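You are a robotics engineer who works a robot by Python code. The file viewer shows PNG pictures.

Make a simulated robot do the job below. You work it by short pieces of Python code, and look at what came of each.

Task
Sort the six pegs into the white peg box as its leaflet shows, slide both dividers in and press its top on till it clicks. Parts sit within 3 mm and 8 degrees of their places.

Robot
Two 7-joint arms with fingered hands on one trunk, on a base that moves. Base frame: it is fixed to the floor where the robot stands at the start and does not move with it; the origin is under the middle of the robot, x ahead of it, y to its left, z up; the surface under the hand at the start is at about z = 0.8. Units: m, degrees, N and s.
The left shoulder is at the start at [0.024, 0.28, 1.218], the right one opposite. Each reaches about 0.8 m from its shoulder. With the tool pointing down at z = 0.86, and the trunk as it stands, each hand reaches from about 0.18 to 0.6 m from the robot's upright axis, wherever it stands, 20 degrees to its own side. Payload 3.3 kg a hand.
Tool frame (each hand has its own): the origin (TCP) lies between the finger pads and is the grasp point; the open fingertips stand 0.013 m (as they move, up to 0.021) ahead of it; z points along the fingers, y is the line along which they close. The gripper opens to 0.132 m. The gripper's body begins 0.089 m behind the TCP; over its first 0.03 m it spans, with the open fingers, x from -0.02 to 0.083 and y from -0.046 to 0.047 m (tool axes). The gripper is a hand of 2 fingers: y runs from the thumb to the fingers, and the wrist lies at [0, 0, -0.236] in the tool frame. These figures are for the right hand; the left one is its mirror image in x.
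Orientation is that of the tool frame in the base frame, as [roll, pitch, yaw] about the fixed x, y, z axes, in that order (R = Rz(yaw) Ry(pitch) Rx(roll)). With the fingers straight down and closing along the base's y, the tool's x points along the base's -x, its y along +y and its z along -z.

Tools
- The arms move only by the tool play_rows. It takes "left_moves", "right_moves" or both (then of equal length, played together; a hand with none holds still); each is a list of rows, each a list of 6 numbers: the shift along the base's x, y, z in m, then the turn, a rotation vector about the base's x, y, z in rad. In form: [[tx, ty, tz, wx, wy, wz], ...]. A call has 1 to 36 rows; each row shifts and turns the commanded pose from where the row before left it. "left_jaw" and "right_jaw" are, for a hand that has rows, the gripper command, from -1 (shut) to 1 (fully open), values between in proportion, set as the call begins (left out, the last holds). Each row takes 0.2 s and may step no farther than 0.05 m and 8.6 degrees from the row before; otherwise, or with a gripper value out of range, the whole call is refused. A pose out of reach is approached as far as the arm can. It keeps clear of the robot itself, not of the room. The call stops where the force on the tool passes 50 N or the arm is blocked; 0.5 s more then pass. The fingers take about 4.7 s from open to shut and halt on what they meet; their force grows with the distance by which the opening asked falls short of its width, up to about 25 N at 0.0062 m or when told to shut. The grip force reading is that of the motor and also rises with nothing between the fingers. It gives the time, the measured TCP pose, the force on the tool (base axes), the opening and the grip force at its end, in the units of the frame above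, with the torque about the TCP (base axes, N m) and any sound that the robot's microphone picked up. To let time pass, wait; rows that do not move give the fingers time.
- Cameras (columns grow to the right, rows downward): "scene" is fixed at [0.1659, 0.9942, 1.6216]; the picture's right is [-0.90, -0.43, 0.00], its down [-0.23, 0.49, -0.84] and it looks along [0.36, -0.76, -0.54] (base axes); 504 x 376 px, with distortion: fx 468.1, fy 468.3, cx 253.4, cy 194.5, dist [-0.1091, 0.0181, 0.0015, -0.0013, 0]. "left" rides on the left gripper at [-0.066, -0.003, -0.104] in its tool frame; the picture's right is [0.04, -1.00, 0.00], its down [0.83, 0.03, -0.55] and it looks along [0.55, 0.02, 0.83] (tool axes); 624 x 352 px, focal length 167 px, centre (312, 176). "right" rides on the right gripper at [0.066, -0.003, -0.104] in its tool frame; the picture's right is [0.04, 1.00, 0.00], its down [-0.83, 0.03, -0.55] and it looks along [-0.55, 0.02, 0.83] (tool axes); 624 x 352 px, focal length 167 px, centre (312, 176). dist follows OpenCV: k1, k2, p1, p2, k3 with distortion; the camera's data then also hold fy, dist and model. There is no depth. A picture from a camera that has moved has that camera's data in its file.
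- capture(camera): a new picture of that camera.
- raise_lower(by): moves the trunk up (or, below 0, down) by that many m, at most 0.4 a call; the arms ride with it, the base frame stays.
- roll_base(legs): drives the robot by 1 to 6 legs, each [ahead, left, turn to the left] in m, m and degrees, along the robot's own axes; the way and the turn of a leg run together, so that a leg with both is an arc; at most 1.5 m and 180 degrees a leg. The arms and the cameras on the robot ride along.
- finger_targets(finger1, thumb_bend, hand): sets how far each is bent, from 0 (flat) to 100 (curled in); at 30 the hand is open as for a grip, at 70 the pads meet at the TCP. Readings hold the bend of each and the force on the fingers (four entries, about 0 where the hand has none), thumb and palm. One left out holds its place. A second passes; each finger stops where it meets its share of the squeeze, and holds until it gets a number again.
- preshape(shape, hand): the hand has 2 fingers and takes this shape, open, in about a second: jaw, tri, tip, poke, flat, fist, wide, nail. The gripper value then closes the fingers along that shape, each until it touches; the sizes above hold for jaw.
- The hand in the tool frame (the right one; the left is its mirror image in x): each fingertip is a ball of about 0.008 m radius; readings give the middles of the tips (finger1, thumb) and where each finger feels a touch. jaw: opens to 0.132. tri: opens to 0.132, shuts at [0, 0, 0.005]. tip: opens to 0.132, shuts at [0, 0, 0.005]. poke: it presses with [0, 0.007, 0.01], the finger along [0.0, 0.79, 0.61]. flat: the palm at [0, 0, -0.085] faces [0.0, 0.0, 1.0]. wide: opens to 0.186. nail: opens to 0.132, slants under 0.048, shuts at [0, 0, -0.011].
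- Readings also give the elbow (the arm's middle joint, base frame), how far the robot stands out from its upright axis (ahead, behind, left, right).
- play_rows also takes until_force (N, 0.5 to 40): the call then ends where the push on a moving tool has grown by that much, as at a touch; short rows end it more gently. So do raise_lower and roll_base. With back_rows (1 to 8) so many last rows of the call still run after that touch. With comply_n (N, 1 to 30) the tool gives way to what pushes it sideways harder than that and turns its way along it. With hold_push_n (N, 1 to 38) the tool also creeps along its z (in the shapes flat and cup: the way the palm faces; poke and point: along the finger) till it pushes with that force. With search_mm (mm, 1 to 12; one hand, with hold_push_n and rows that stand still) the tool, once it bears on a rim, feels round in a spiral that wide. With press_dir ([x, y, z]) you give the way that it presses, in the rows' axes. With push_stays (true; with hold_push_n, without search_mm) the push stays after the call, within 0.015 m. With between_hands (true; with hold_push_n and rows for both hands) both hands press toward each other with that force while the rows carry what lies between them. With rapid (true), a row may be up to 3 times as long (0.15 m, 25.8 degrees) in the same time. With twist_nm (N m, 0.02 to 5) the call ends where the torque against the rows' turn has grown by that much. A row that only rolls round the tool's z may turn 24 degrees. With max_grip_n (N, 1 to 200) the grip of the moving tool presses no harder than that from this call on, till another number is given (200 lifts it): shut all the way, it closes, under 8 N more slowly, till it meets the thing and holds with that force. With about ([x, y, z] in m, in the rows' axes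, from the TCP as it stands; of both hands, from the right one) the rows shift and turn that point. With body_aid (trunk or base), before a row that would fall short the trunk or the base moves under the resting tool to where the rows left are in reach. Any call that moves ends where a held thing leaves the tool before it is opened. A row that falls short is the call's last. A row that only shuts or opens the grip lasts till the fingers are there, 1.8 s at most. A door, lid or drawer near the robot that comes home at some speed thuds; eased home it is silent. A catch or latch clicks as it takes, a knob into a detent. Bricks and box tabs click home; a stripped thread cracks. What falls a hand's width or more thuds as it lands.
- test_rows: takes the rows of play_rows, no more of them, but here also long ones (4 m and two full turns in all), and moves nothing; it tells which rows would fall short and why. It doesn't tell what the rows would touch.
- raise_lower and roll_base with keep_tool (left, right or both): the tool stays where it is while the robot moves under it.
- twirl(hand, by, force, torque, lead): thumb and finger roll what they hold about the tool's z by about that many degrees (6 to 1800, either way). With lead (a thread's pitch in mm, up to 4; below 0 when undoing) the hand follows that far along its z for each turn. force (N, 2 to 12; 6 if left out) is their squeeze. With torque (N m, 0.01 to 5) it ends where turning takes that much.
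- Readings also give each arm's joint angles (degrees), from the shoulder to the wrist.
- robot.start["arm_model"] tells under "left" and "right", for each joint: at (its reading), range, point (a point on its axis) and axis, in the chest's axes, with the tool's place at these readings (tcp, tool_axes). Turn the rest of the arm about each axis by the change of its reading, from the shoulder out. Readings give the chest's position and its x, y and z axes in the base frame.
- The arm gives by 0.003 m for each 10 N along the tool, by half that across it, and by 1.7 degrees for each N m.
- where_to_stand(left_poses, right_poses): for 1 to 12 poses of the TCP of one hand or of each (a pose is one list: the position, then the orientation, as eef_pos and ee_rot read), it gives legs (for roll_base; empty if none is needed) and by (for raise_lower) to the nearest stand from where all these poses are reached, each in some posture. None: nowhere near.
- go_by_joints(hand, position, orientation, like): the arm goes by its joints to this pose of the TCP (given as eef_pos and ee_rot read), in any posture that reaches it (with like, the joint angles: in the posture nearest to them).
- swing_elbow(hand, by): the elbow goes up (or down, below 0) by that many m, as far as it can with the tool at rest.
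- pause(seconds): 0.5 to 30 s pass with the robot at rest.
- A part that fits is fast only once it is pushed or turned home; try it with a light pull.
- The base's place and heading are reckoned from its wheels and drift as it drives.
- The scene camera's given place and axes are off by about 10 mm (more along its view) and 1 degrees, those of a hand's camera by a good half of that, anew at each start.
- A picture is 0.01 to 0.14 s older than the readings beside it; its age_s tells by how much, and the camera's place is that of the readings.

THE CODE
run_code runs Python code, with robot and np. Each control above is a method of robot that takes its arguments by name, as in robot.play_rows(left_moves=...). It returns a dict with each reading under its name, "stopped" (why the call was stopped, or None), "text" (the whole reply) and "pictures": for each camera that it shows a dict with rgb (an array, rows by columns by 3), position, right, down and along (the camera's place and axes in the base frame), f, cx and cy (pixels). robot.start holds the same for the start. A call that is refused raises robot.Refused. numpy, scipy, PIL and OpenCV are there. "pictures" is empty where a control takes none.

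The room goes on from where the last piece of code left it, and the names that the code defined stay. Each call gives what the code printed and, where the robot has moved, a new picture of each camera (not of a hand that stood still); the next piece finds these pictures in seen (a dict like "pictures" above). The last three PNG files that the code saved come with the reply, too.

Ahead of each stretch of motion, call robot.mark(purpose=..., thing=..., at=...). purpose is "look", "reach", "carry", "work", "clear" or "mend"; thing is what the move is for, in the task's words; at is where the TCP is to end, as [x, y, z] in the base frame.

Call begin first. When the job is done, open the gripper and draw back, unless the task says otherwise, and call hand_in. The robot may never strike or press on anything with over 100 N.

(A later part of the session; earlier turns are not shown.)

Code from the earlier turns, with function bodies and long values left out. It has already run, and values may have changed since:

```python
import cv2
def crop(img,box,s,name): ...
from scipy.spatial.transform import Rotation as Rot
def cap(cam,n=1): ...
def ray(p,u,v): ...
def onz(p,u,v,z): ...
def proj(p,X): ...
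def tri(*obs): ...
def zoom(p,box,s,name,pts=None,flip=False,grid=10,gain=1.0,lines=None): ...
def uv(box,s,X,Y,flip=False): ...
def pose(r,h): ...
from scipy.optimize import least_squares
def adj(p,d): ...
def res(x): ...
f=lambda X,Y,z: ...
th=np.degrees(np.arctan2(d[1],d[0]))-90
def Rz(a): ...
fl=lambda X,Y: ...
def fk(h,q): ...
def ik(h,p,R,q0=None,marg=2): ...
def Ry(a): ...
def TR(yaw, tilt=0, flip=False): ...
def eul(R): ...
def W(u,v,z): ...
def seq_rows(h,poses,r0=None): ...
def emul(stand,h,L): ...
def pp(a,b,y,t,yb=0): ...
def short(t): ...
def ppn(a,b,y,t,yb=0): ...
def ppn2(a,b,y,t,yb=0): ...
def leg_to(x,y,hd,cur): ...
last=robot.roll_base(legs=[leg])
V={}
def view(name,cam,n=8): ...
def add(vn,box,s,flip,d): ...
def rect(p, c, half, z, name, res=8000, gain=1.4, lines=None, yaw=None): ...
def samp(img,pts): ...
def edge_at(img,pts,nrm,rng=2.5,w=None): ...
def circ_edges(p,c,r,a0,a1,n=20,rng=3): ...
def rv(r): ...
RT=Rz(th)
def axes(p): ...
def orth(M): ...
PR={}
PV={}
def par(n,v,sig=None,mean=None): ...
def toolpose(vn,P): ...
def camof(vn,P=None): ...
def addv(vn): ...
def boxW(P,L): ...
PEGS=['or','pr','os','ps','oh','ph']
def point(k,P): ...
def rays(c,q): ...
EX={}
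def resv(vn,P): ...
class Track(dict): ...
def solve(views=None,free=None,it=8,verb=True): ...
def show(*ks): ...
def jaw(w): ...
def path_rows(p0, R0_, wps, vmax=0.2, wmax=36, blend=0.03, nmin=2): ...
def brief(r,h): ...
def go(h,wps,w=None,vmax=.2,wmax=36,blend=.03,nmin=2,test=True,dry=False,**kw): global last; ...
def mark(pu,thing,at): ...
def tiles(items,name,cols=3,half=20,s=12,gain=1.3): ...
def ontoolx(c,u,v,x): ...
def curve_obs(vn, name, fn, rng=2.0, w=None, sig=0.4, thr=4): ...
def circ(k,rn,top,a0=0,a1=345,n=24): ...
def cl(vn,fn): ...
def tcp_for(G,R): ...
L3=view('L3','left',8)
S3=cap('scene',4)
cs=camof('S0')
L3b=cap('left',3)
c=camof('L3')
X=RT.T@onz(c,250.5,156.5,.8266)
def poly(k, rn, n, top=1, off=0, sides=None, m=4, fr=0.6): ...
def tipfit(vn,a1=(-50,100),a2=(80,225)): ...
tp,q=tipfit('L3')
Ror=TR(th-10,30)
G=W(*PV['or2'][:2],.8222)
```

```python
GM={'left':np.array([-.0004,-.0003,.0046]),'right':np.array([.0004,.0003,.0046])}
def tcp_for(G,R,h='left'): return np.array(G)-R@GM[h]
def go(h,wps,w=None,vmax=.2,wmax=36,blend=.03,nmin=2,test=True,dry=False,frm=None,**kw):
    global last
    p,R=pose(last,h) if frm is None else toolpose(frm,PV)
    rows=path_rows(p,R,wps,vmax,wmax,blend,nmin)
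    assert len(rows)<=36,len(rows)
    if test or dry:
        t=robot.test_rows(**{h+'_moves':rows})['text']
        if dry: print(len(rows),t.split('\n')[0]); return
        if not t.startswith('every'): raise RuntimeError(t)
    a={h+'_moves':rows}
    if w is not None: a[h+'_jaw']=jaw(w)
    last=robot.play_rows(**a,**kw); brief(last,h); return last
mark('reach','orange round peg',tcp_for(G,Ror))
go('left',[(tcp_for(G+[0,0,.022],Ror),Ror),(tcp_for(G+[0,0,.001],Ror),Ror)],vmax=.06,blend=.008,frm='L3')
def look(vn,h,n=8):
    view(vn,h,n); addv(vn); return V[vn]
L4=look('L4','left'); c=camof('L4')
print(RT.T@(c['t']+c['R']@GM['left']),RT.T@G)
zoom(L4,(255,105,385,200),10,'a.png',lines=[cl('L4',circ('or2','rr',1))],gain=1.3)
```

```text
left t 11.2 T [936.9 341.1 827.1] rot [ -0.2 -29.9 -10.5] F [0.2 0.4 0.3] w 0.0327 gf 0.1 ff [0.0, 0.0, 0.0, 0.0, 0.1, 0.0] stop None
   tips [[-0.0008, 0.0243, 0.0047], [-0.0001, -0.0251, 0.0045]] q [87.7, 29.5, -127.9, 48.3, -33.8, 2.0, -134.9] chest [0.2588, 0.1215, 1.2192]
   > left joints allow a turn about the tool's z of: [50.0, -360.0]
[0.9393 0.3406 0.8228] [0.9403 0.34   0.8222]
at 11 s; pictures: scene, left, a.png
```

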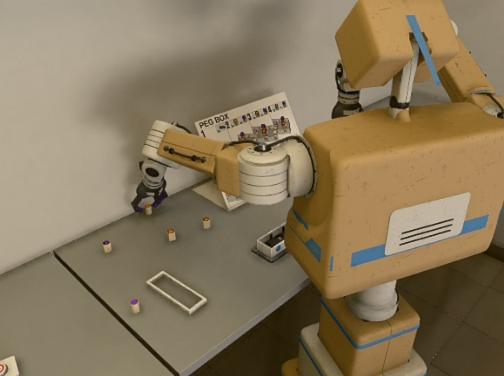

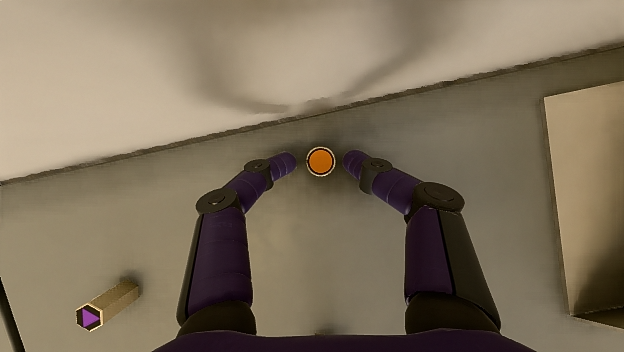

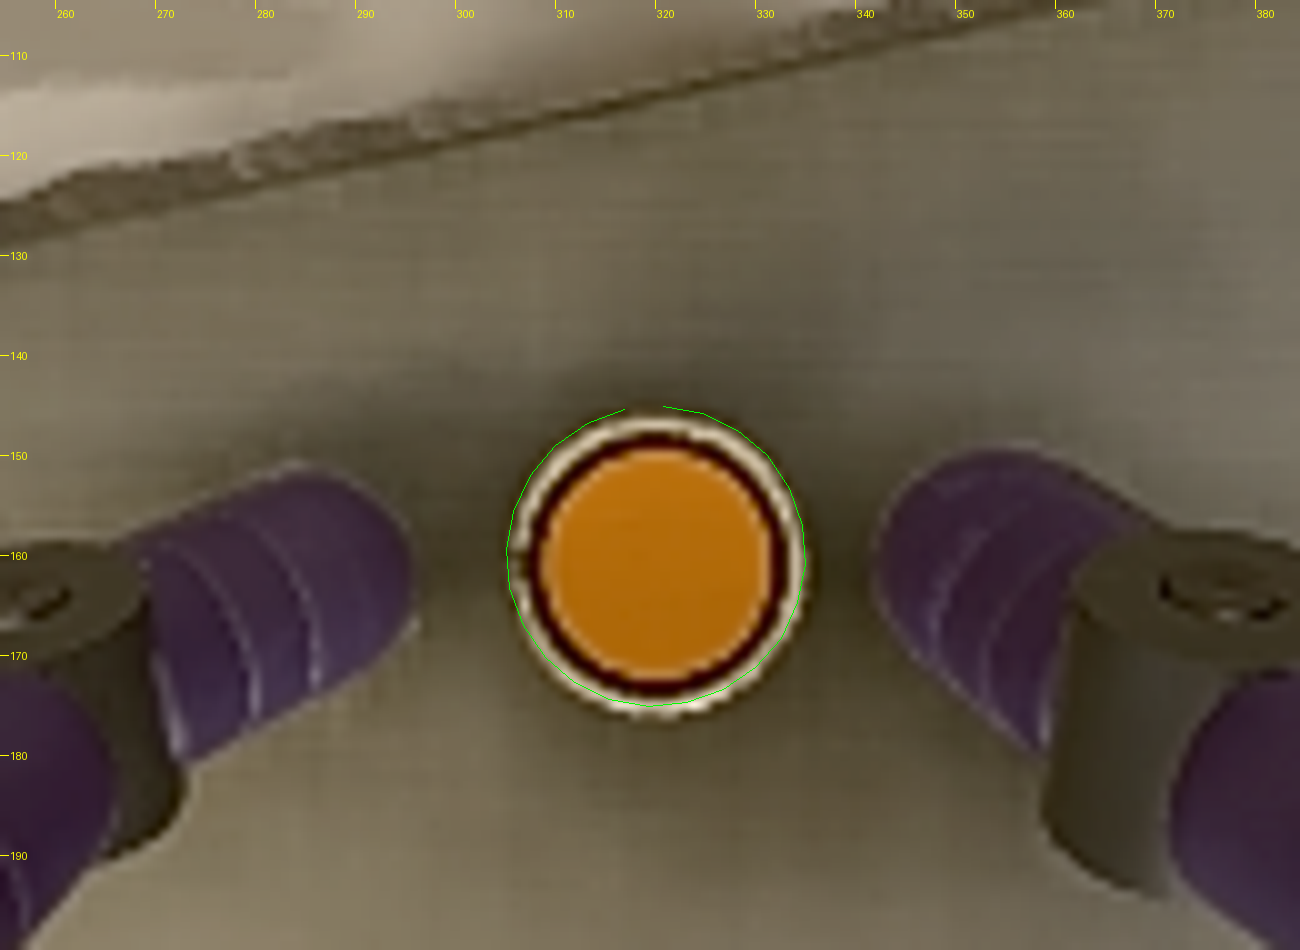

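```python
for it in range(3):
    curve_obs('L4','or_mark',circ('or2','rmark',1),w=[-1,-.5,0],rng=1.8)
    if it: curve_obs('L4','or_top',circ('or2','rr',1),w=[-1,-1,-1],rng=1.)
    curve_obs('L4','ph_m',poly('ph','atri',3,off=60),w=[-1,0,-1],rng=1.8)
    if it: curve_obs('L4','ph_o',poly('ph','ah',6,sides=[0,1,2,3]),w=[-1,-1,-1],rng=1.)
    solve(it=4,verb=it==2)
show('m_left','v_L4','v_L3','ztab','hpeg','rr','rmark','or2','ph')
def gpt(vn): 
    t,R=toolpose(vn,PV); return t+R@GM[V[vn]['cam']]
G=W(*PV['or2'][:2],PV['ztab'][0]+.0225); d=G-gpt('L4'); print(RT.T@d*1000)
def close(h,d=(0,0,0),rot=(0,0,0),F=7,n=7):
    global last
    rows=[[float(a) for a in list(d)+list(rot)]]+[[0]*6]*(n-1)
    last=robot.play_rows(**{h+'_moves':rows,h+'_jaw':-1},max_grip_n=F); brief(last,h)
if np.linalg.norm(d)<.002:
    close('left',d)
    L5=look('L5','left')
    zoom(L5,(255,105,385,200),10,'a.png',lines=[cl('L5',circ('or2','rr',1))],gain=1.3)
    print(last['text'])
```

```text
{'R0': 1.02, 'S0': 0.43, 'L1': 0.66, 'R1': 0.26, 'L2': 0.64, 'L3': 0.53, 'L4': 0.5}
m_left [ 7.1  6.8  3.2  1.1 -0.5 -8.2] +- [0.4 0.3 0.5 1.2 1.8 1.1]
v_L4 [ 0.2 -0.1  0.2  1.3  0.2 -0.5] +- [0.3 0.3 0.3 1.3 1.5 1.1]
v_L3 [-0.3  0.4 -0.3 -1.6  0.1  0.1] +- [0.3 0.3 0.3 1.2 1.4 1. ]
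ztab [799.8] +- [0.8]
hpeg [26.8] +- [0.4]
rr [10.4] +- [0.1]
rmark [7.9] +- [0.1]
or2 [939.9 340.    0. ] +- [   0.4    0.3 1000. ]
ph [861.7 535.9 292.7] +- [ 0.4  0.6 15.8]
[ 0.4367 -0.5895 -0.704 ]
left t 12.7 T [937.6 342.1 825.6] rot [ -0.2 -29.9 -10.5] F [0.4 0.4 0. ] w 0.0168 gf 7.1 ff [6.4, 0.0, 0.1, 0.0, 6.2, 0.0] stop None
   tips [[0.0, 0.0159, 0.0048], [0.0001, -0.0164, 0.0041]] q [87.5, 29.3, -127.9, 48.0, -33.7, 2.1, -134.9] chest [0.2588, 0.1215, 1.2192]
   > left_mean force: [0.13, -0.02, 0.17]
   > left_touch: [[0.001, 0.0099, 0.0049], [-0.0012, -0.011, 0.0039]]
   > right_mean force: [0.0, 0.12, -0.3]
   > left joints allow a turn about the tool's z of: [50.0, -360.0]
t: 12.7
left_eef_pos: [0.9978, 0.02, 0.8256]
left_ee_rot: [-179.8, 29.9, 150.6]
left_ft_force: [0.5, 0.2, 0.0]
left_mean force: [0.13, -0.02, 0.17]
left_wrist_torque: [-0.01, -0.01, -0.01]
left_grip_width: 0.0168
left_grip_force: 7.1
left_shape: jaw
left_bend: [65.0, 65.0]
left_finger forces: [6.4, 0.0, 0.1, 0.0, 6.2, 0.0]
left_fingertips: [[0.0, 0.0159, 0.0048], [0.0001, -0.0164, 0.0041]]
left_touch: [[0.001, 0.0099, 0.0049], [-0.0012, -0.011, 0.0039]]
left_joint angles: [87.5, 29.3, -127.9, 48.0, -33.7, 2.1, -134.9]
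left_elbow: [0.7364, 0.2276, 1.1812]
right_eef_pos: [0.4519, -0.2306, 1.0367]
right_ee_rot: [-179.9, -0.1, 137.2]
right_ft_force: [-0.1, -0.7, 0.9]
right_mean force: [0.0, 0.12, -0.3]
right_wrist_torque: [0.03, -0.01, -0.01]
right_grip_width: 0.1319
right_grip_force: 0.1
right_shape: jaw
right_bend: [30.0, 30.0]
right_finger forces: [0.0, 0.0, 0.0, 0.0, 0.0, 0.0]
right_fingertips: [[0.0007, 0.0744, 0.0048], [0.0002, -0.0736, 0.0045]]
right_joint angles: [123.8, 10.2, -109.6, 94.9, -74.0, 30.8, 83.4]
right_elbow: [0.2443, -0.2845, 1.3684]
left joints allow a turn about the tool's z of: [50.0, -360.0]
trunk travel left (down, up): [-0.499, 0.262]
robot x, y, heading: [0.2498, 0.1281, -42.5]
stands out: [0.641, 0.305, 0.481, 0.365]
chest position: [0.2588, 0.1215, 1.2192]
chest axes: [[0.7341, -0.6786, -0.0242], [0.6788, 0.7343, -0.0011], [0.0185, -0.0157, 0.9997]]
at 13 s; pictures: scene, left, a.png
```

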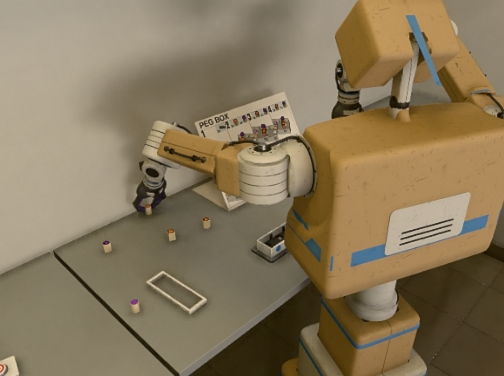

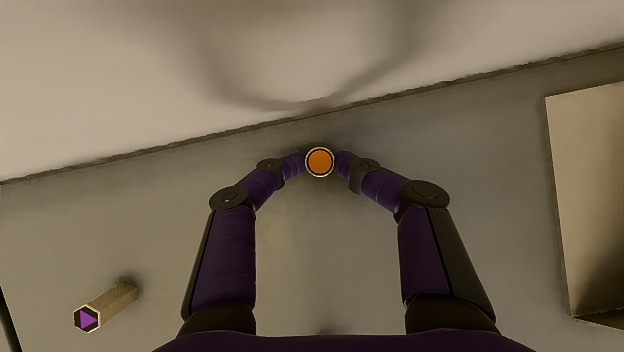

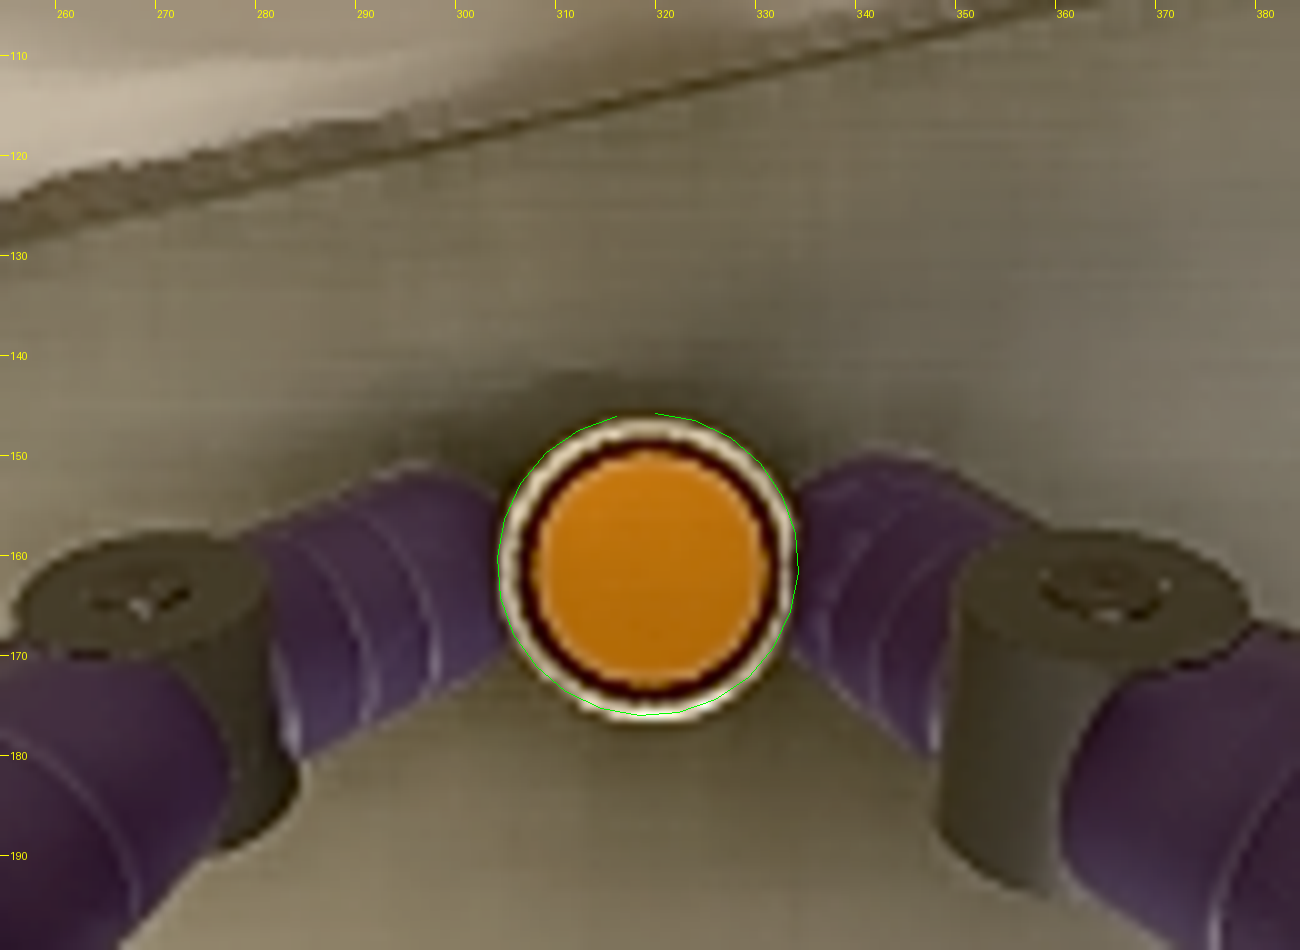

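```python
par('or3',PV['or2'])
for it in range(2):
    curve_obs('L5','or_mark',circ('or3','rmark',1),w=[-1,-.5,0],rng=1.5)
    curve_obs('L5','ph_m',poly('ph','atri',3,off=60),w=[-1,0,-1],rng=1.8)
    solve(['L5'],['v_L5','or3'],it=3)
show('or3','v_L5')
t,R=toolpose('L5',PV)
HELD={'left':(R.T@(W(*PV['or3'][:2],PV['ztab'][0])-t),R.T@Rz(th-10.5))}
print(HELD['left'][0],eul(HELD['left'][1]))
c=camof('L5')
for xy in[(268,164),(365,163.2),(228,194),(414,190)]: print([ontoolx(c,*xy,x).round(4) for x in(-.009,-.010,-.011)])
def finger_spheres(yt):
    S=[]
    for s in(1,-1):
        tip=np.array([0,s*yt,.0046]); kn=np.array([0,s*(yt+.0128),-.0155]); k2=np.array([0,s*.052,-.044])
        S+=[(tip+(kn-tip)*f,.0082+.0003*f) for f in np.linspace(0,1,12)]
        S+=[(kn+(k2-kn)*f,.0093) for f in np.linspace(0,1,10)]
        S+=[(kn+[x,.008*np.cos(a),.008*np.sin(a)],.0002) for x in(-.01,.01) for a in np.linspace(0,6.28,16)]
    return np.array([s[0] for s in S]),np.array([s[1] for s in S])
def toBox(X):
    b=PV['box']; return (np.atleast_2d(X)@RT-[b[0],b[1],0])@rv([0,0,b[2]])
def sdbox(X,lo,hi):
    d=np.maximum(np.array(lo)-X,X-np.array(hi)); return np.linalg.norm(np.maximum(d,0),axis=1)+np.minimum(d.max(1),0)
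def clear(t,R,yt):
    C,r=finger_spheres(yt); X=toBox(C@R.T+t); a,b,z=PV['rim']; w=.0013
    return np.array([(sdbox(X,lo,hi)-r).min() for lo,hi in[((-a-w,-b-w,0),(-a+w,b+w,z)),((a-w,-b-w,0),(a+w,b+w,z)),((-a-w,b-w,0),(a+w,b+w,z)),((-a-w,-b-w,0),(a+w,-b+w,z))]])*1000
def place_pose(h,hole,z,al=0,be=0,psi=0,off=(0,0)):
    # al: top leans toward +v, be: top leans toward +u
    p=point(hole,PV)+RT@[off[0],off[1],0]; p[2]=z
    Rp=RT@rv([0,0,PV['box'][2]])@rv(np.radians([-al,be,0]))@Rz(psi)
    R=Rp@HELD[h][1].T; return p-R@HELD[h][0],R
for al,be,psi in[(0,0,0),(-6,4,0),(-8,4,0),(-8,6,0),(-10,4,0),(-8,4,8),(-8,4,-8),(-10,2,5)]:
    o=[]
    for yt in(.0162,.020):
        for z in np.arange(.825,.803,-.00025):
            cc=clear(*place_pose('left','hrf',z,al,be,psi),yt)
            if cc.min()<.3: break
        o.append((round(z,4),cc.round(1)))
    print(al,be,psi,o)
```

```text
{'L5': 0.44}
{'L5': 0.37}
or3 [939.8 340.4   0. ] +- [   0.3    0.4 1000. ]
v_L5 [ 0.4  0.4  0.4  2.3  0.1 -1.1] +- [0.3 0.4 0.3 1.2 1.5 1.2]
[ 0.0105 -0.0003  0.024 ] [179.9891 -29.9316 179.972 ]
[array([-0.009 ,  0.0317, -0.0116]), array([-0.01  ,  0.0312, -0.0134]), array([-0.011 ,  0.0306, -0.0152])]
[array([-0.009 , -0.0266, -0.0142]), array([-0.01  , -0.026 , -0.0159]), array([-0.011 , -0.0254, -0.0177])]
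[array([-0.009 ,  0.0447, -0.0396]), array([-0.01  ,  0.0439, -0.0408]), array([-0.011 ,  0.0431, -0.042 ])]
[array([-0.009 , -0.0421, -0.0404]), array([-0.01  , -0.0412, -0.0416]), array([-0.011 , -0.0403, -0.0428])]
0 0 0 [(np.float64(0.8148), array([ 3.6, 31. ,  0.3, 83.9])), (np.float64(0.8195), array([ 6. , 31.5,  0.2, 86.2]))]
-6 4 0 [(np.float64(0.8108), array([ 0.3, 29.4,  1.7, 74.1])), (np.float64(0.814), array([ 3.1, 29.5,  0.2, 75.5]))]
-8 4 0 [(np.float64(0.8118), array([ 0.1, 29.4,  3.3, 71.8])), (np.float64(0.8123), array([ 0.1, 29.4,  0.5, 72. ]))]
-8 6 0 [(np.float64(0.8093), array([ 0.2, 28.6,  2.1, 70.9])), (np.float64(0.8118), array([ 0.7, 28.6,  0.2, 72. ]))]
-10 4 0 [(np.float64(0.813), array([ 0.2, 29.4,  5. , 69.7])), (np.float64(0.8138), array([ 0.3, 29.5,  2.3, 70. ]))]
-8 4 8 [(np.float64(0.8063), array([ 0.2, 27.4,  1.6, 66.5])), (np.float64(0.8105), array([ 2.1, 26.9,  0.2, 68.2]))]
-8 4 -8 [(np.float64(0.8125), array([ 0.2, 27.1,  3.4, 76.7])), (np.float64(0.8138), array([ 0.2, 26.7,  1.1, 77.2]))]
-10 2 5 [(np.float64(0.8108), array([ 0.2, 28.9,  4.3, 66.5])), (np.float64(0.8103), array([ 0.2, 28.6,  1. , 66.3]))]
at 13 s; pictures: none, as the robot has not moved
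```

```python
def finger_spheres(yt):
    S=[]
    for s,dy,dz,k2 in((1,.015,-.0135,.046),(-1,.010,-.016,.044)):
        tip=np.array([0,s*yt,.0046]); kn=np.array([0,s*(yt+dy-(yt-.016)*.2),dz]); k2=np.array([0,s*(k2+(yt-.016)*.5),-.041])
        S+=[(tip+(kn-tip)*f,.0081+.0003*f) for f in np.linspace(0,1,12)]
        S+=[(kn+(k2-kn)*f,.009) for f in np.linspace(0,1,10)]
        S+=[(kn+[x,.008*np.cos(a),.008*np.sin(a)],.0002) for x in(-.01,.01) for a in np.linspace(0,6.28,16)]
    return np.array([s[0] for s in S]),np.array([s[1] for s in S])
t0,R0_=toolpose('L5',PV)
for al,be,psi in[(-8,4,8),(-8,4,14),(-9,3,10),(-9,3,15),(-7,5,10),(-10,2,12),(-7,7,5)]:
    o=[]
    for yt in(.0162,.0195):
        for z in np.arange(.825,.803,-.00025):
            cc=clear(*place_pose('left','hrf',z,al,be,psi),yt)
            if cc.min()<.2: break
        o.append((round(float(z),4),cc.round(1)))
    print(al,be,psi,o)
    A=place_pose('left','hrf',.86,al,be,psi);B=place_pose('left','hrf',.809,al,be,psi)
    go('left',[(t0+RT@[-.01,0,.06],R0_),A,B],dry=True)
```

```text
-8 4 8 [(0.806, array([ 0.1, 27.5,  0.1, 74.1])), (0.8105, array([ 2.2, 27. ,  0.2, 74. ]))]
16 left hand would fall short: row 14, 15, 16 (row 14: the arm would meet the robot's body; short by 0.023 m and 1.0 degrees; the last pose is in reach with the trunk moved by 0.1 m; with body_aid the robot looks for a place from which the rows are in reach)
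-8 4 14 [(0.8098, array([ 0.1, 25.8,  2.9, 73.7])), (0.8105, array([ 0.1, 25. ,  0.9, 72.4]))]
16 left hand would fall short: row 14, 15, 16 (row 14: the arm would meet the robot's body; short by 0.028 m and 1.0 degrees; the last pose is in reach with the trunk moved by 0.1 m; with body_aid the robot looks for a place from which the rows are in reach)
-9 3 10 [(0.808, array([ 0.1, 27.3,  2. , 72.9])), (0.8088, array([ 0.3, 26.7,  0.1, 71.5]))]
16 left hand would fall short: row 13, 14, 16 (row 13: the arm would meet the robot's body; short by 0.01 m and 1.0 degrees; the last pose is in reach with the trunk moved by 0.1 m; with body_aid the robot looks for a place from which the rows are in reach)
-9 3 15 [(0.811, array([ 0.2, 25.9,  4.2, 72.7])), (0.8115, array([ 0.1, 25.1,  2. , 71.3]))]
16 left hand would fall short: row 13, 14 (row 13: the arm would meet the robot's body; short by 0.017 m and 1.0 degrees; the last pose is in reach with the trunk moved by 0.1 m; with body_aid the robot looks for a place from which the rows are in reach)
-7 5 10 [(0.8068, array([ 0.2, 26.5,  0.2, 75. ])), (0.811, array([ 2. , 26. ,  0.1, 74.9]))]
16 left hand would fall short: row 14, 16 (row 14: the arm would meet the robot's body; short by 0.017 m and 1.0 degrees; the last pose is in reach with the trunk moved by 0.1 m; with body_aid the robot looks for a place from which the rows are in reach)
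-10 2 12 [(0.81, array([ 0.2, 27.1,  3.8, 71.7])), (0.8105, array([ 0.2, 26.4,  1.7, 70.3]))]
16 left hand would fall short: row 13, 14, 15, 16 (row 13: the arm would meet the robot's body; short by 0.018 m and 1.0 degrees; the last pose is in reach with the trunk moved by 0.1 m; with body_aid the robot looks for a place from which the rows are in reach)
-7 7 5 [(0.8078, array([ 2.3, 27.2,  0.2, 77. ])), (0.8118, array([ 4.1, 26.9,  0.1, 76.9]))]
16 every row is in reach
at 13 s; pictures: scene
```

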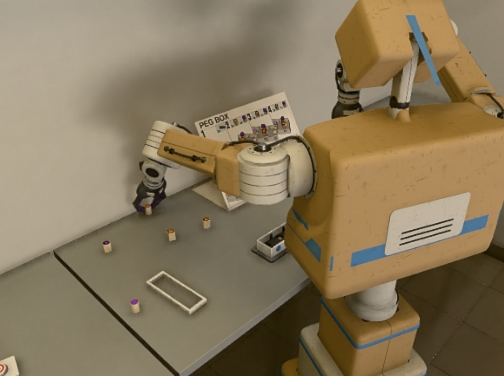

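```python
for al,be,psi in[(-9,7,5),(-9,6,5),(-9,7,2),(-9,8,0),(-8.5,6,8),(-10,7,3)]:
    o=[]
    for yt in(.0162,.0195):
        for z in np.arange(.825,.803,-.00025):
            cc=clear(*place_pose('left','hrf',z,al,be,psi),yt)
            if cc.min()<.2: break
        o.append((round(float(z),4),cc.round(1)))
    print(al,be,psi,o)
    for sh in(0,.004):
        A=place_pose('left','hrf',.85,al,be,psi,(-sh,0));B=place_pose('left','hrf',.808,al,be,psi,(-sh,0))
        rows=path_rows(t0,R0_,[(t0+RT@[-.01,0,.06],R0_),A,B]); print('    ',sh,short(robot.test_rows(left_moves=rows)['text']))
```

```text
-9 7 5 [(0.8053, array([ 1. , 27.2,  0.2, 73.8])), (0.8095, array([ 2.6, 27. ,  0.1, 73.5]))]
     0 15 the arm would meet the 0.01
     0.004 15,16 the arm would meet the 0.012
-9 6 5 [(0.8053, array([ 0.5, 27.6,  0.1, 73.7])), (0.8095, array([ 2.1, 27.3,  0.1, 73.5]))]
     0 15,16 the arm would meet the 0.023
     0.004 14,15 the arm would meet the 0.008
-9 7 2 [(0.8063, array([-0. , 28.1,  0.4, 75.2])), (0.81, array([ 1.3, 28. ,  0.1, 74.9]))]
     0 OK
     0.004 OK
-9 8 0 [(0.8063, array([ 0.3, 27.9,  0.2, 76.1])), (0.8103, array([ 1.2, 27.8,  0.1, 75.9]))]
     0 OK
     0.004 OK
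-8.5 6 8 [(0.8053, array([ 0.9, 26.7,  0.2, 73.3])), (0.8098, array([ 2.9, 26.3,  0.2, 73.2]))]
     0 14,15 the arm would meet the 0.009
     0.004 14,15 the arm would meet the 0.009
-10 7 3 [(0.8043, array([ 0.2, 27.8,  0.1, 73. ])), (0.8088, array([ 1.3, 27.7,  0.2, 72.8]))]
     0 15 the arm would meet the 0.012
     0.004 15 the arm would meet the 0.019
at 13 s; pictures: scene
```

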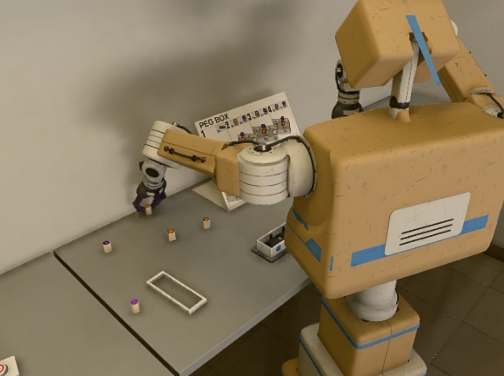

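```python
ang=(-9,7,1)
A=place_pose('left','hrf',.865,*ang);B=place_pose('left','hrf',.836,*ang)
mark('carry','orange round peg',place_pose('left','hrf',.81,*ang)[0])
go('left',[(t0+RT@[-.006,0,.055],R0_),A,B],frm='L5',vmax=.16,blend=.025)
L6=look('L6','left',10); R6=look('R6','right',10)
def ring(r,n=36,off=0):
    a=np.radians(np.arange(n+1)*360/n+off); return np.stack([r*np.cos(a),r*np.sin(a),0*a],1)
HR={'r':(.0113,36,0),'s':(.0106*2**.5,4,45),'h':(.0113/np.cos(np.pi/6),6,30)}
PRAD={'r':(.0103,36,0),'s':(.0098*2**.5,4,45),'h':(.0104/np.cos(np.pi/6),6,30)}
def box_lines(c):
    L=[proj(c,[point(k,PV) for k in('FL','FR','BR','BL','FL')])]
    for s in'rsh':
        for f_ in'fb': L.append(proj(c,point('h'+s+f_,PV)+ring(*HR[s])@(RT@rv([0,0,PV['box'][2]])).T))
    return L
def held_pose(vn):
    t,R=toolpose(vn,PV); H=HELD[V[vn]['cam']]; return t+R@H[0],R@H[1]
def peg_lines(c,p,R,s):
    return [proj(c,p+(ring(*PRAD[s])+[0,0,z])@R.T) for z in(0,PV['hpeg'][0])]
c=camof('L6'); zoom(L6,(255,105,455,205),7,'a.png',lines=box_lines(c)+peg_lines(c,*held_pose('L6'),'r'),gain=1.4)
c=camof('R6'); zoom(R6,(380,0,560,120),8,'b.png',lines=box_lines(c)+peg_lines(c,*held_pose('L6'),'r'),gain=1.4,flip=True)
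```

```text
left t 17.6 T [518.9 199.8 861.7] rot [ 10.  -22.7  -3.3] F [-0.3  0.6 -0.5] w 0.0168 gf 7.4 ff [6.3, 0.1, 0.0, 0.0, 6.2, 0.0] stop None
   tips [[0.0, 0.0159, 0.0048], [0.0001, -0.0164, 0.0041]] q [101.7, -16.1, -119.6, 116.5, -81.1, -7.0, -26.3] chest [0.2566, 0.1191, 1.2177]
   > left_touch: [[0.0012, 0.0104, 0.0051], [-0.0007, -0.0109, 0.0051]]
   > left joints allow a turn about the tool's z of: [20.0, -200.0]
at 18 s; pictures: scene, left, a.png, b.png
```

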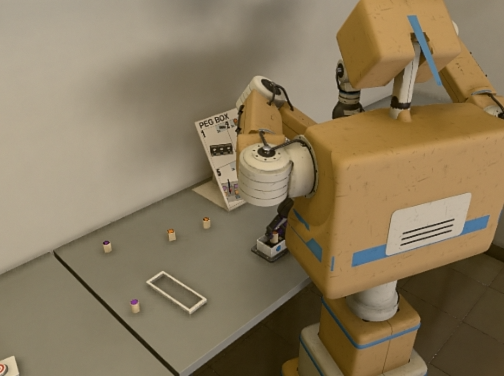

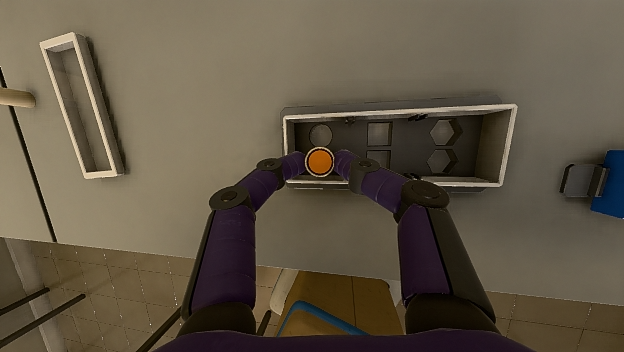

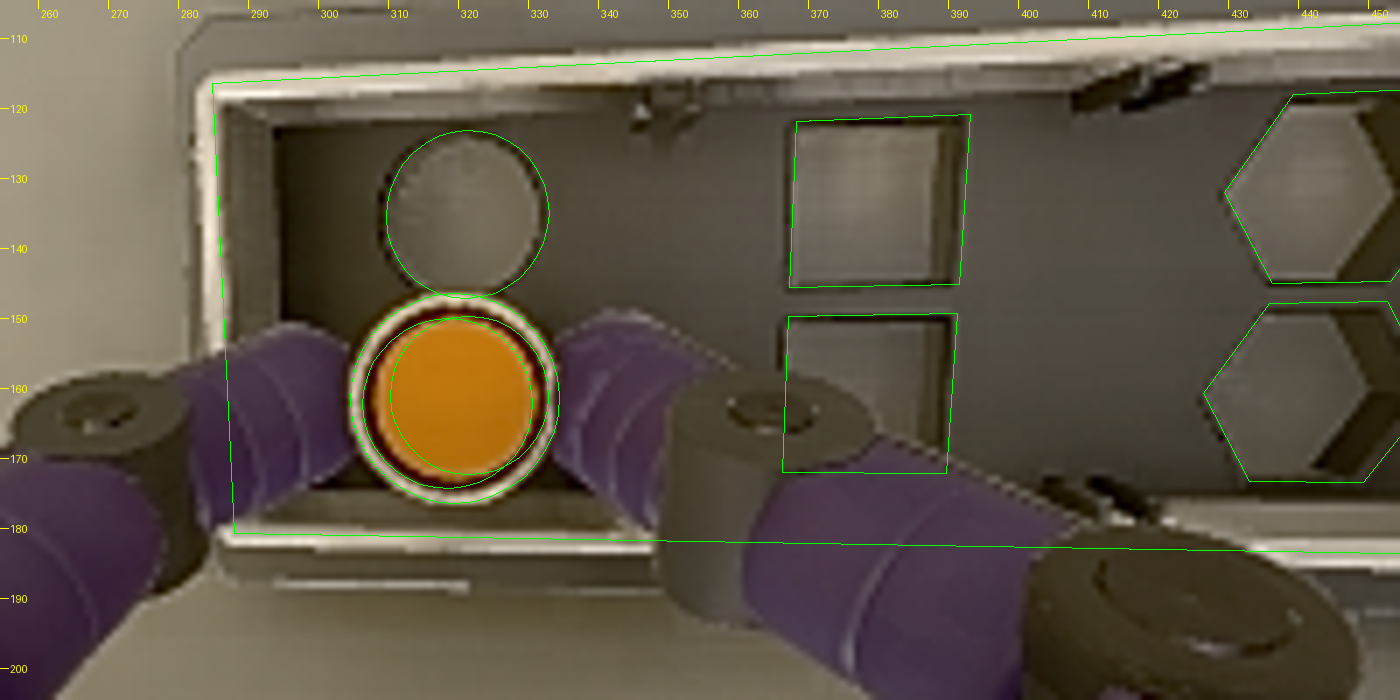

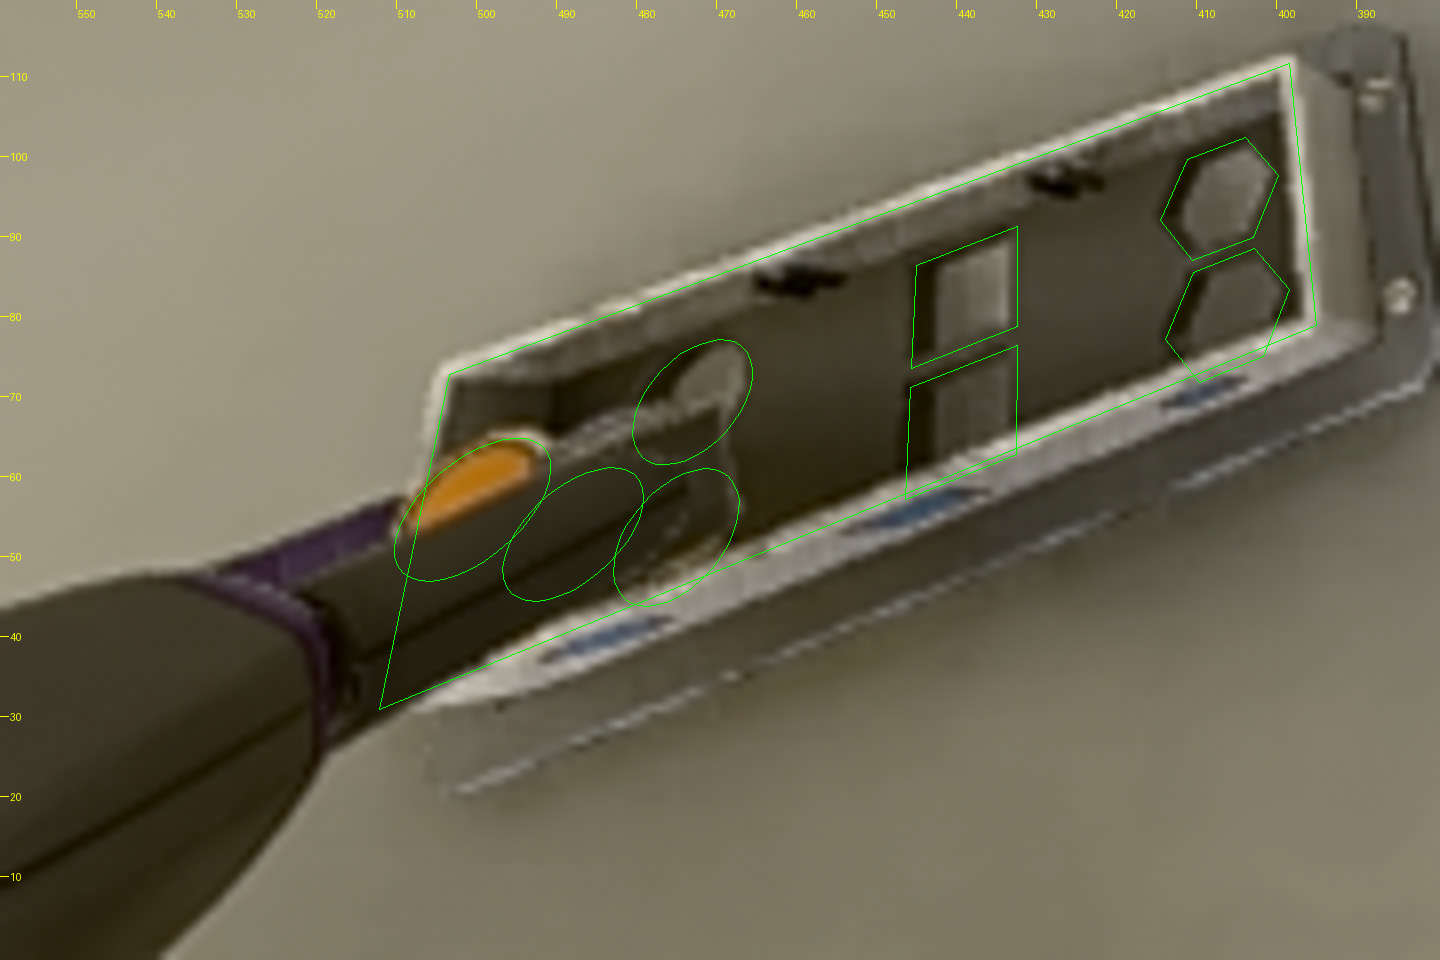

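```python
par('wall',.0012,.001); par('hr',.0113,.002); par('hs',.0108,.002); par('hh',.0113,.002); par('zfloor',.803,.005)
def occl(vn,extra=None):
    c=camof(vn); p=V[vn]; m=np.zeros(p['rgb'].shape[:2],np.uint8)
    yt=abs(p['tips'][:,1]).mean() if 'tips' in p else .074
    if yt<.04: C,r=finger_spheres(yt); k2=.048
    else:
        k2=.057; C=np.array([[0,s*(yt+(k2-yt)*f),.005-.052*f] for s in(1,-1) for f in np.linspace(0,1,15)]); r=np.full(len(C),.012)
    C=np.vstack([C]+[[0,s*(k2+(.033-k2)*f),-.043-.04*f] for s in(1,-1) for f in np.linspace(0,1,10)]); r=np.concatenate([r,np.full(20,.0145)])
    Xw=C@c['R'].T+c['t']; q=proj(c,Xw); dep=(Xw-c['position'])@c['along']
    for (u,v),rr_,d in zip(q,r,dep): cv2.circle(m,(int(round(u)),int(round(v))),int(rr_*c['f']/d*1.1+3),1,-1)
    for L in extra or []: 
        hull=cv2.convexHull(np.round(L).astype(np.int32)); cv2.fillPoly(m,[hull],1); cv2.polylines(m,[hull],True,1,5)
    m[290:]=1; m[:2]=1; m[:,:2]=1; m[:,-2:]=1
    p['mask']=m; return m
def curve_obs(vn,name,fn,rng=2.,w=None,sig=.4,thr=4,keep=None):
    c=camof(vn); X,Tn=fn(PV); a=proj(c,X); t=proj(c,X+1e-4*Tn)-a; t/=np.linalg.norm(t,axis=1)[:,None]; n=np.stack([-t[:,1],t[:,0]],1)
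    q,g=edge_at(c['rgb'],a,n,rng,w); ok=g>thr
    H,W_=c['rgb'].shape[:2]; ok&=(a[:,0]>1)&(a[:,0]<W_-2)&(a[:,1]>1)&(a[:,1]<H-2)
    if 'mask' in V[vn] and keep is not True: ok&=V[vn]['mask'][np.clip(a[:,1].round().astype(int),0,H-1),np.clip(a[:,0].round().astype(int),0,W_-1)]==0
    if callable(keep): ok&=keep(c,X,Tn)
    EX.setdefault(vn,{})[name]=lambda c,P:(((proj(c,fn(P)[0])-q)*n).sum(1))[ok]/sig
    return q[ok]
def rimfn(sg):
    def fn(P):
        a,b,z=P['rim']; a=a+sg*P['wall'][0]; b=b+sg*P['wall'][0]; X=[];T_=[]
        for (p0,p1,n) in(((a,-b),(a,b),14),((a,b),(-a,b),7),((-a,b),(-a,-b),14),((-a,-b),(a,-b),7)):
            p0=np.array([*p0,z]);p1=np.array([*p1,z]); f=np.linspace(.5/n+.02,1-.5/n-.02,n)[:,None]; X.append(p0+(p1-p0)*f); T_.append(np.tile((p1-p0)/np.linalg.norm(p1-p0),(n,1)))
        return boxW(P,np.vstack(X)),np.vstack(T_)@RT.T
    return fn
def outline(s,m=3):
    if s=='r':
        a=np.radians(np.arange(16)*22.5); D=np.stack([np.cos(a),np.sin(a),0*a],1); return D,np.stack([-np.sin(a),np.cos(a),0*a],1)
    n,off={'s':(4,0),'h':(6,0),'t':(3,np.pi/3)}[s]; X=[];T_=[]
    for i in range(n):
        a=off+2*np.pi*i/n; d=np.array([np.cos(a),np.sin(a),0]); t=np.array([-d[1],d[0],0])
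        X.append(d+np.linspace(-.6,.6,m)[:,None]*t*np.tan(np.pi/n)); T_.append(np.tile(t,(m,1)))
    return np.vstack(X),np.vstack(T_)
def holefn(k,floor=False):
    D,Tn=outline(k[1])
    def fn(P):
        p=point(k,P)
        if floor: p[2]=P['zfloor'][0]
        Q=RT@rv([0,0,P['box'][2]]); return p+(D*P['h'+k[1]][0])@Q.T,Tn@Q.T
    return fn
def wallpx(c,X,Tn):
    n=np.cross(Tn,[0,0,1]); d=X-c['position']; return (n*d).sum(1)/-d[:,2]*.009*c['f']/(d@c['along'])
def box_obs(vn,rng=1.2,holes=('hrf','hrb','hsf','hsb','hhf','hhb')):
    q=[curve_obs(vn,'rim_o',rimfn(1),rng,[-1,-1,-1],thr=15),curve_obs(vn,'rim_i',rimfn(-1),rng,[1,1,1],thr=15)]
    for k in holes:
        q.append(curve_obs(vn,k+'far',holefn(k),rng,[-1,-1,-1],thr=5,keep=lambda c,X,T:wallpx(c,X,T)>1.8))
        q.append(curve_obs(vn,k+'near',holefn(k),rng,[1,1,1],thr=5,keep=lambda c,X,T:wallpx(c,X,T)<-1.))
        q.append(curve_obs(vn,k+'fl',holefn(k,True),rng,[-1,-1,-1],thr=5,keep=lambda c,X,T:wallpx(c,X,T)>2.2))
    return np.vstack(q)
occl('L6',[np.vstack(peg_lines(camof('L6'),*held_pose('L6'),'r'))])
for it in range(3):
    q6=box_obs('L6',1.6 if it==0 else 1.2); q1=box_obs('R1',1.,holes=('hrb','hsb','hhb')); solve(it=4,verb=it==2)
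show('m_left','m_right','v_L6','box','rim','wall','plate','hr','hs','hh','zfloor','ztab','hpeg')
c=camof('L6'); zoom(L6,(275,95,525,200),6,'a.png',pts=q6,lines=box_lines(c)[1:],gain=1.4)
zoom(L6,(275,95,525,200),6,'b.png',gain=1.8)
zoom(L6,(30,25,135,190),7,'c.png',gain=1.4)
p,R=held_pose('L6'); print(toBox(p),toBox(point('hrf',PV)),RT.T@R[:,2])
```

```text
{'R0': 1.02, 'S0': 0.4, 'L1': 0.72, 'R1': 0.65, 'L2': 0.67, 'L3': 0.54, 'L4': 0.47, 'L5': 0.27, 'L6': 0.82}
m_left [ 6.8  6.9  3.1  1.8  0.5 -8.1] +- [0.3 0.3 0.5 1.1 1.6 1. ]
m_right [ 7.  -3.2 -9.2 -2.5 -7.5 -0.3] +- [0.4 0.3 0.6 1.6 2.  1.2]
v_L6 [ 0.1 -0.3  0.  -0.8  0.4 -0.3] +- [0.3 0.3 0.3 1.4 1.5 1.2]
box [529.6 150.6  -0.4] +- [0.3 0.3 1.4]
rim [ 27.4  81.5 836. ] +- [0.1 0.2 0.7]
wall [1.6] +- [0.]
plate [ 12.5  53.9 811.2] +- [0.1 0.2 0.8]
hr [13.] +- [0.4]
hs [11.9] +- [0.1]
hh [12.3] +- [0.1]
zfloor [800.3] +- [0.8]
ztab [799.8] +- [0.8]
hpeg [26.9] +- [0.4]
[[-0.0106  0.0532  0.8354]] [[-0.0125  0.0539  0.8112]] [ 0.123  -0.1575  0.9798]
at 18 s; pictures: a.png, b.png, c.png
```

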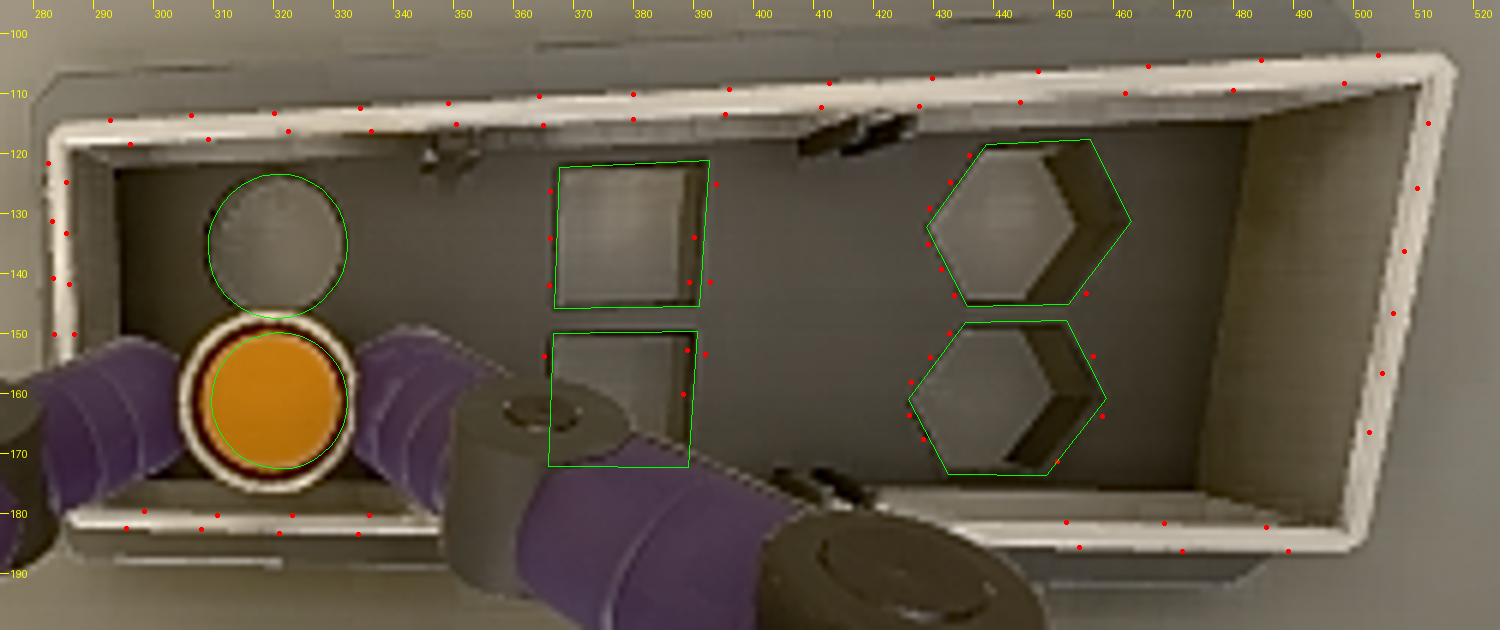

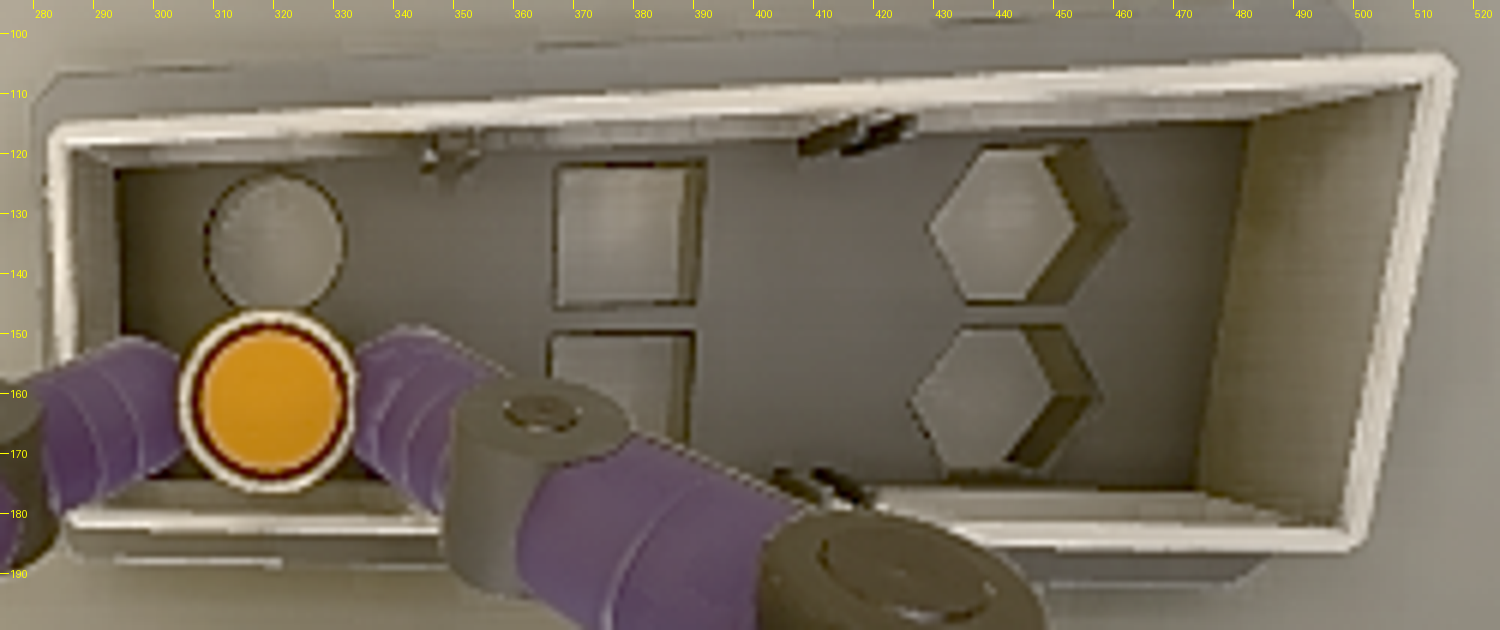

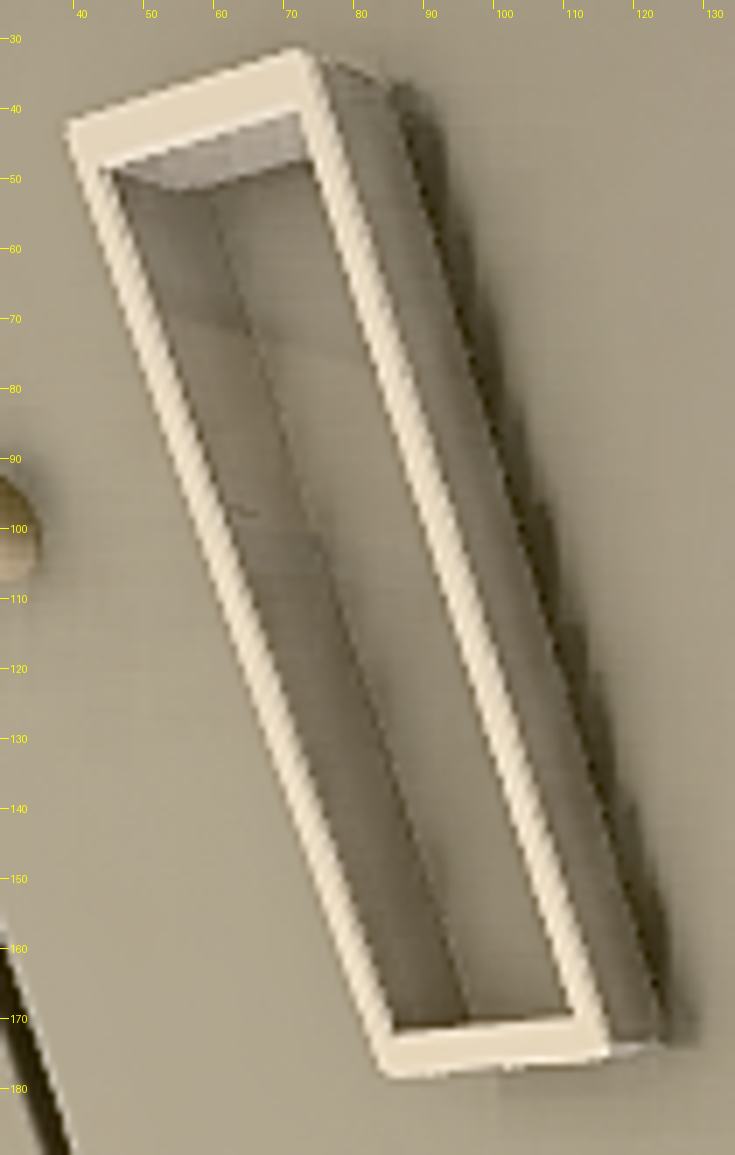

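```python
for vn in('L6','R1'):
    for k in list(EX[vn]):
        if k[0]=='h': del EX[vn][k]
add('L6',(275,95,525,200),6,False,dict(hrb=(275,244),hsb=(627,234)))
PR['plate']=(np.array([.0125,.054,.812]),np.array([.001,.001,.001]))
box_obs('L6',holes=()); solve(it=4); show('v_L6','box','rim','plate')
def rel(vn,hole):
    p,R=held_pose(vn); d=(toBox(p)-toBox(point(hole,PV)))[0]*1000; Rb=rv([0,0,-PV['box'][2]])@RT.T@R
    print('foot-hole mm',d.round(2),'lean u,v',np.degrees(Rb[:2,2]).round(1),'yaw',np.degrees(Rot.from_matrix(Rb).as_rotvec()[2]).round(1),'clear',clear(*toolpose(vn,PV),.0162).round(1),clear(*toolpose(vn,PV),.0195).round(1))
rel('L6','hrf')
def boxlook(vn,h,s=None,n=8):
    look(vn,h,n); occl(vn,[np.vstack(peg_lines(camof(vn),*held_pose(vn),s))] if s else None)
    for rng in(1.6,1.2,1.): q=box_obs(vn,rng,holes=()); solve([vn],['v_'+vn],it=3,verb=rng==1.)
    show('v_'+vn); return q
go('left',[place_pose('left','hrf',.8155,*ang)],frm='L6',vmax=.04,until_force=4)
q=boxlook('L7','left','r'); rel('L7','hrf')
c=camof('L7'); zoom(V['L7'],(255,95,455,205),7,'a.png',pts=q,lines=box_lines(c)[1:]+peg_lines(c,*held_pose('L7'),'r'),gain=1.4)
```

```text
{'R0': 1.02, 'S0': 0.4, 'L1': 0.73, 'R1': 0.54, 'L2': 0.67, 'L3': 0.54, 'L4': 0.47, 'L5': 0.27, 'L6': 0.75}
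v_L6 [ 0.  -0.4 -0.  -0.5  0.2 -0.2] +- [0.3 0.3 0.3 1.4 1.5 1.2]
box [529.6 150.8  -0.5] +- [0.3 0.3 1.4]
rim [ 27.3  81.5 836.2] +- [0.1 0.2 0.6]
plate [ 12.7  53.9 811.6] +- [0.2 0.3 0.8]
foot-hole mm [ 2.15 -0.9  23.83] lean u,v [ 7. -9.] yaw 1.2 clear [17.4 30.7 19.5 87.8] [17.1 30.4 18.4 86.3]
left t 19.2 T [517.4 201.4 842.9] rot [  9.7 -23.1  -3.4] F [-0.7 -0.4  0.1] w 0.0168 gf 6.7 ff [6.2, 0.1, 0.0, 0.0, 6.3, 0.0] stop None
   tips [[0.0, 0.0159, 0.0048], [0.0001, -0.0164, 0.0041]] q [97.3, -16.7, -121.3, 114.6, -82.4, -10.6, -26.0] chest [0.2574, 0.1194, 1.2168]
   > left_touch: [[0.0013, 0.0101, 0.0047], [-0.0008, -0.0111, 0.0046]]
   > left joints allow a turn about the tool's z of: [10.0, -200.0]
{'L7': 0.88}
v_L7 [-0.8 -0.3 -0.4 -0.5  0.2 -0.6] +- [0.1 0.1 0.1 1.3 1.4 0.7]
foot-hole mm [-0.41  0.43  4.4 ] lean u,v [ 6.7 -8.8] yaw 1.2 clear [ 4.7 28.9  5.  79.7] [ 4.3 28.8  2.7 78.1]
at 19 s; pictures: scene, left, a.png
```

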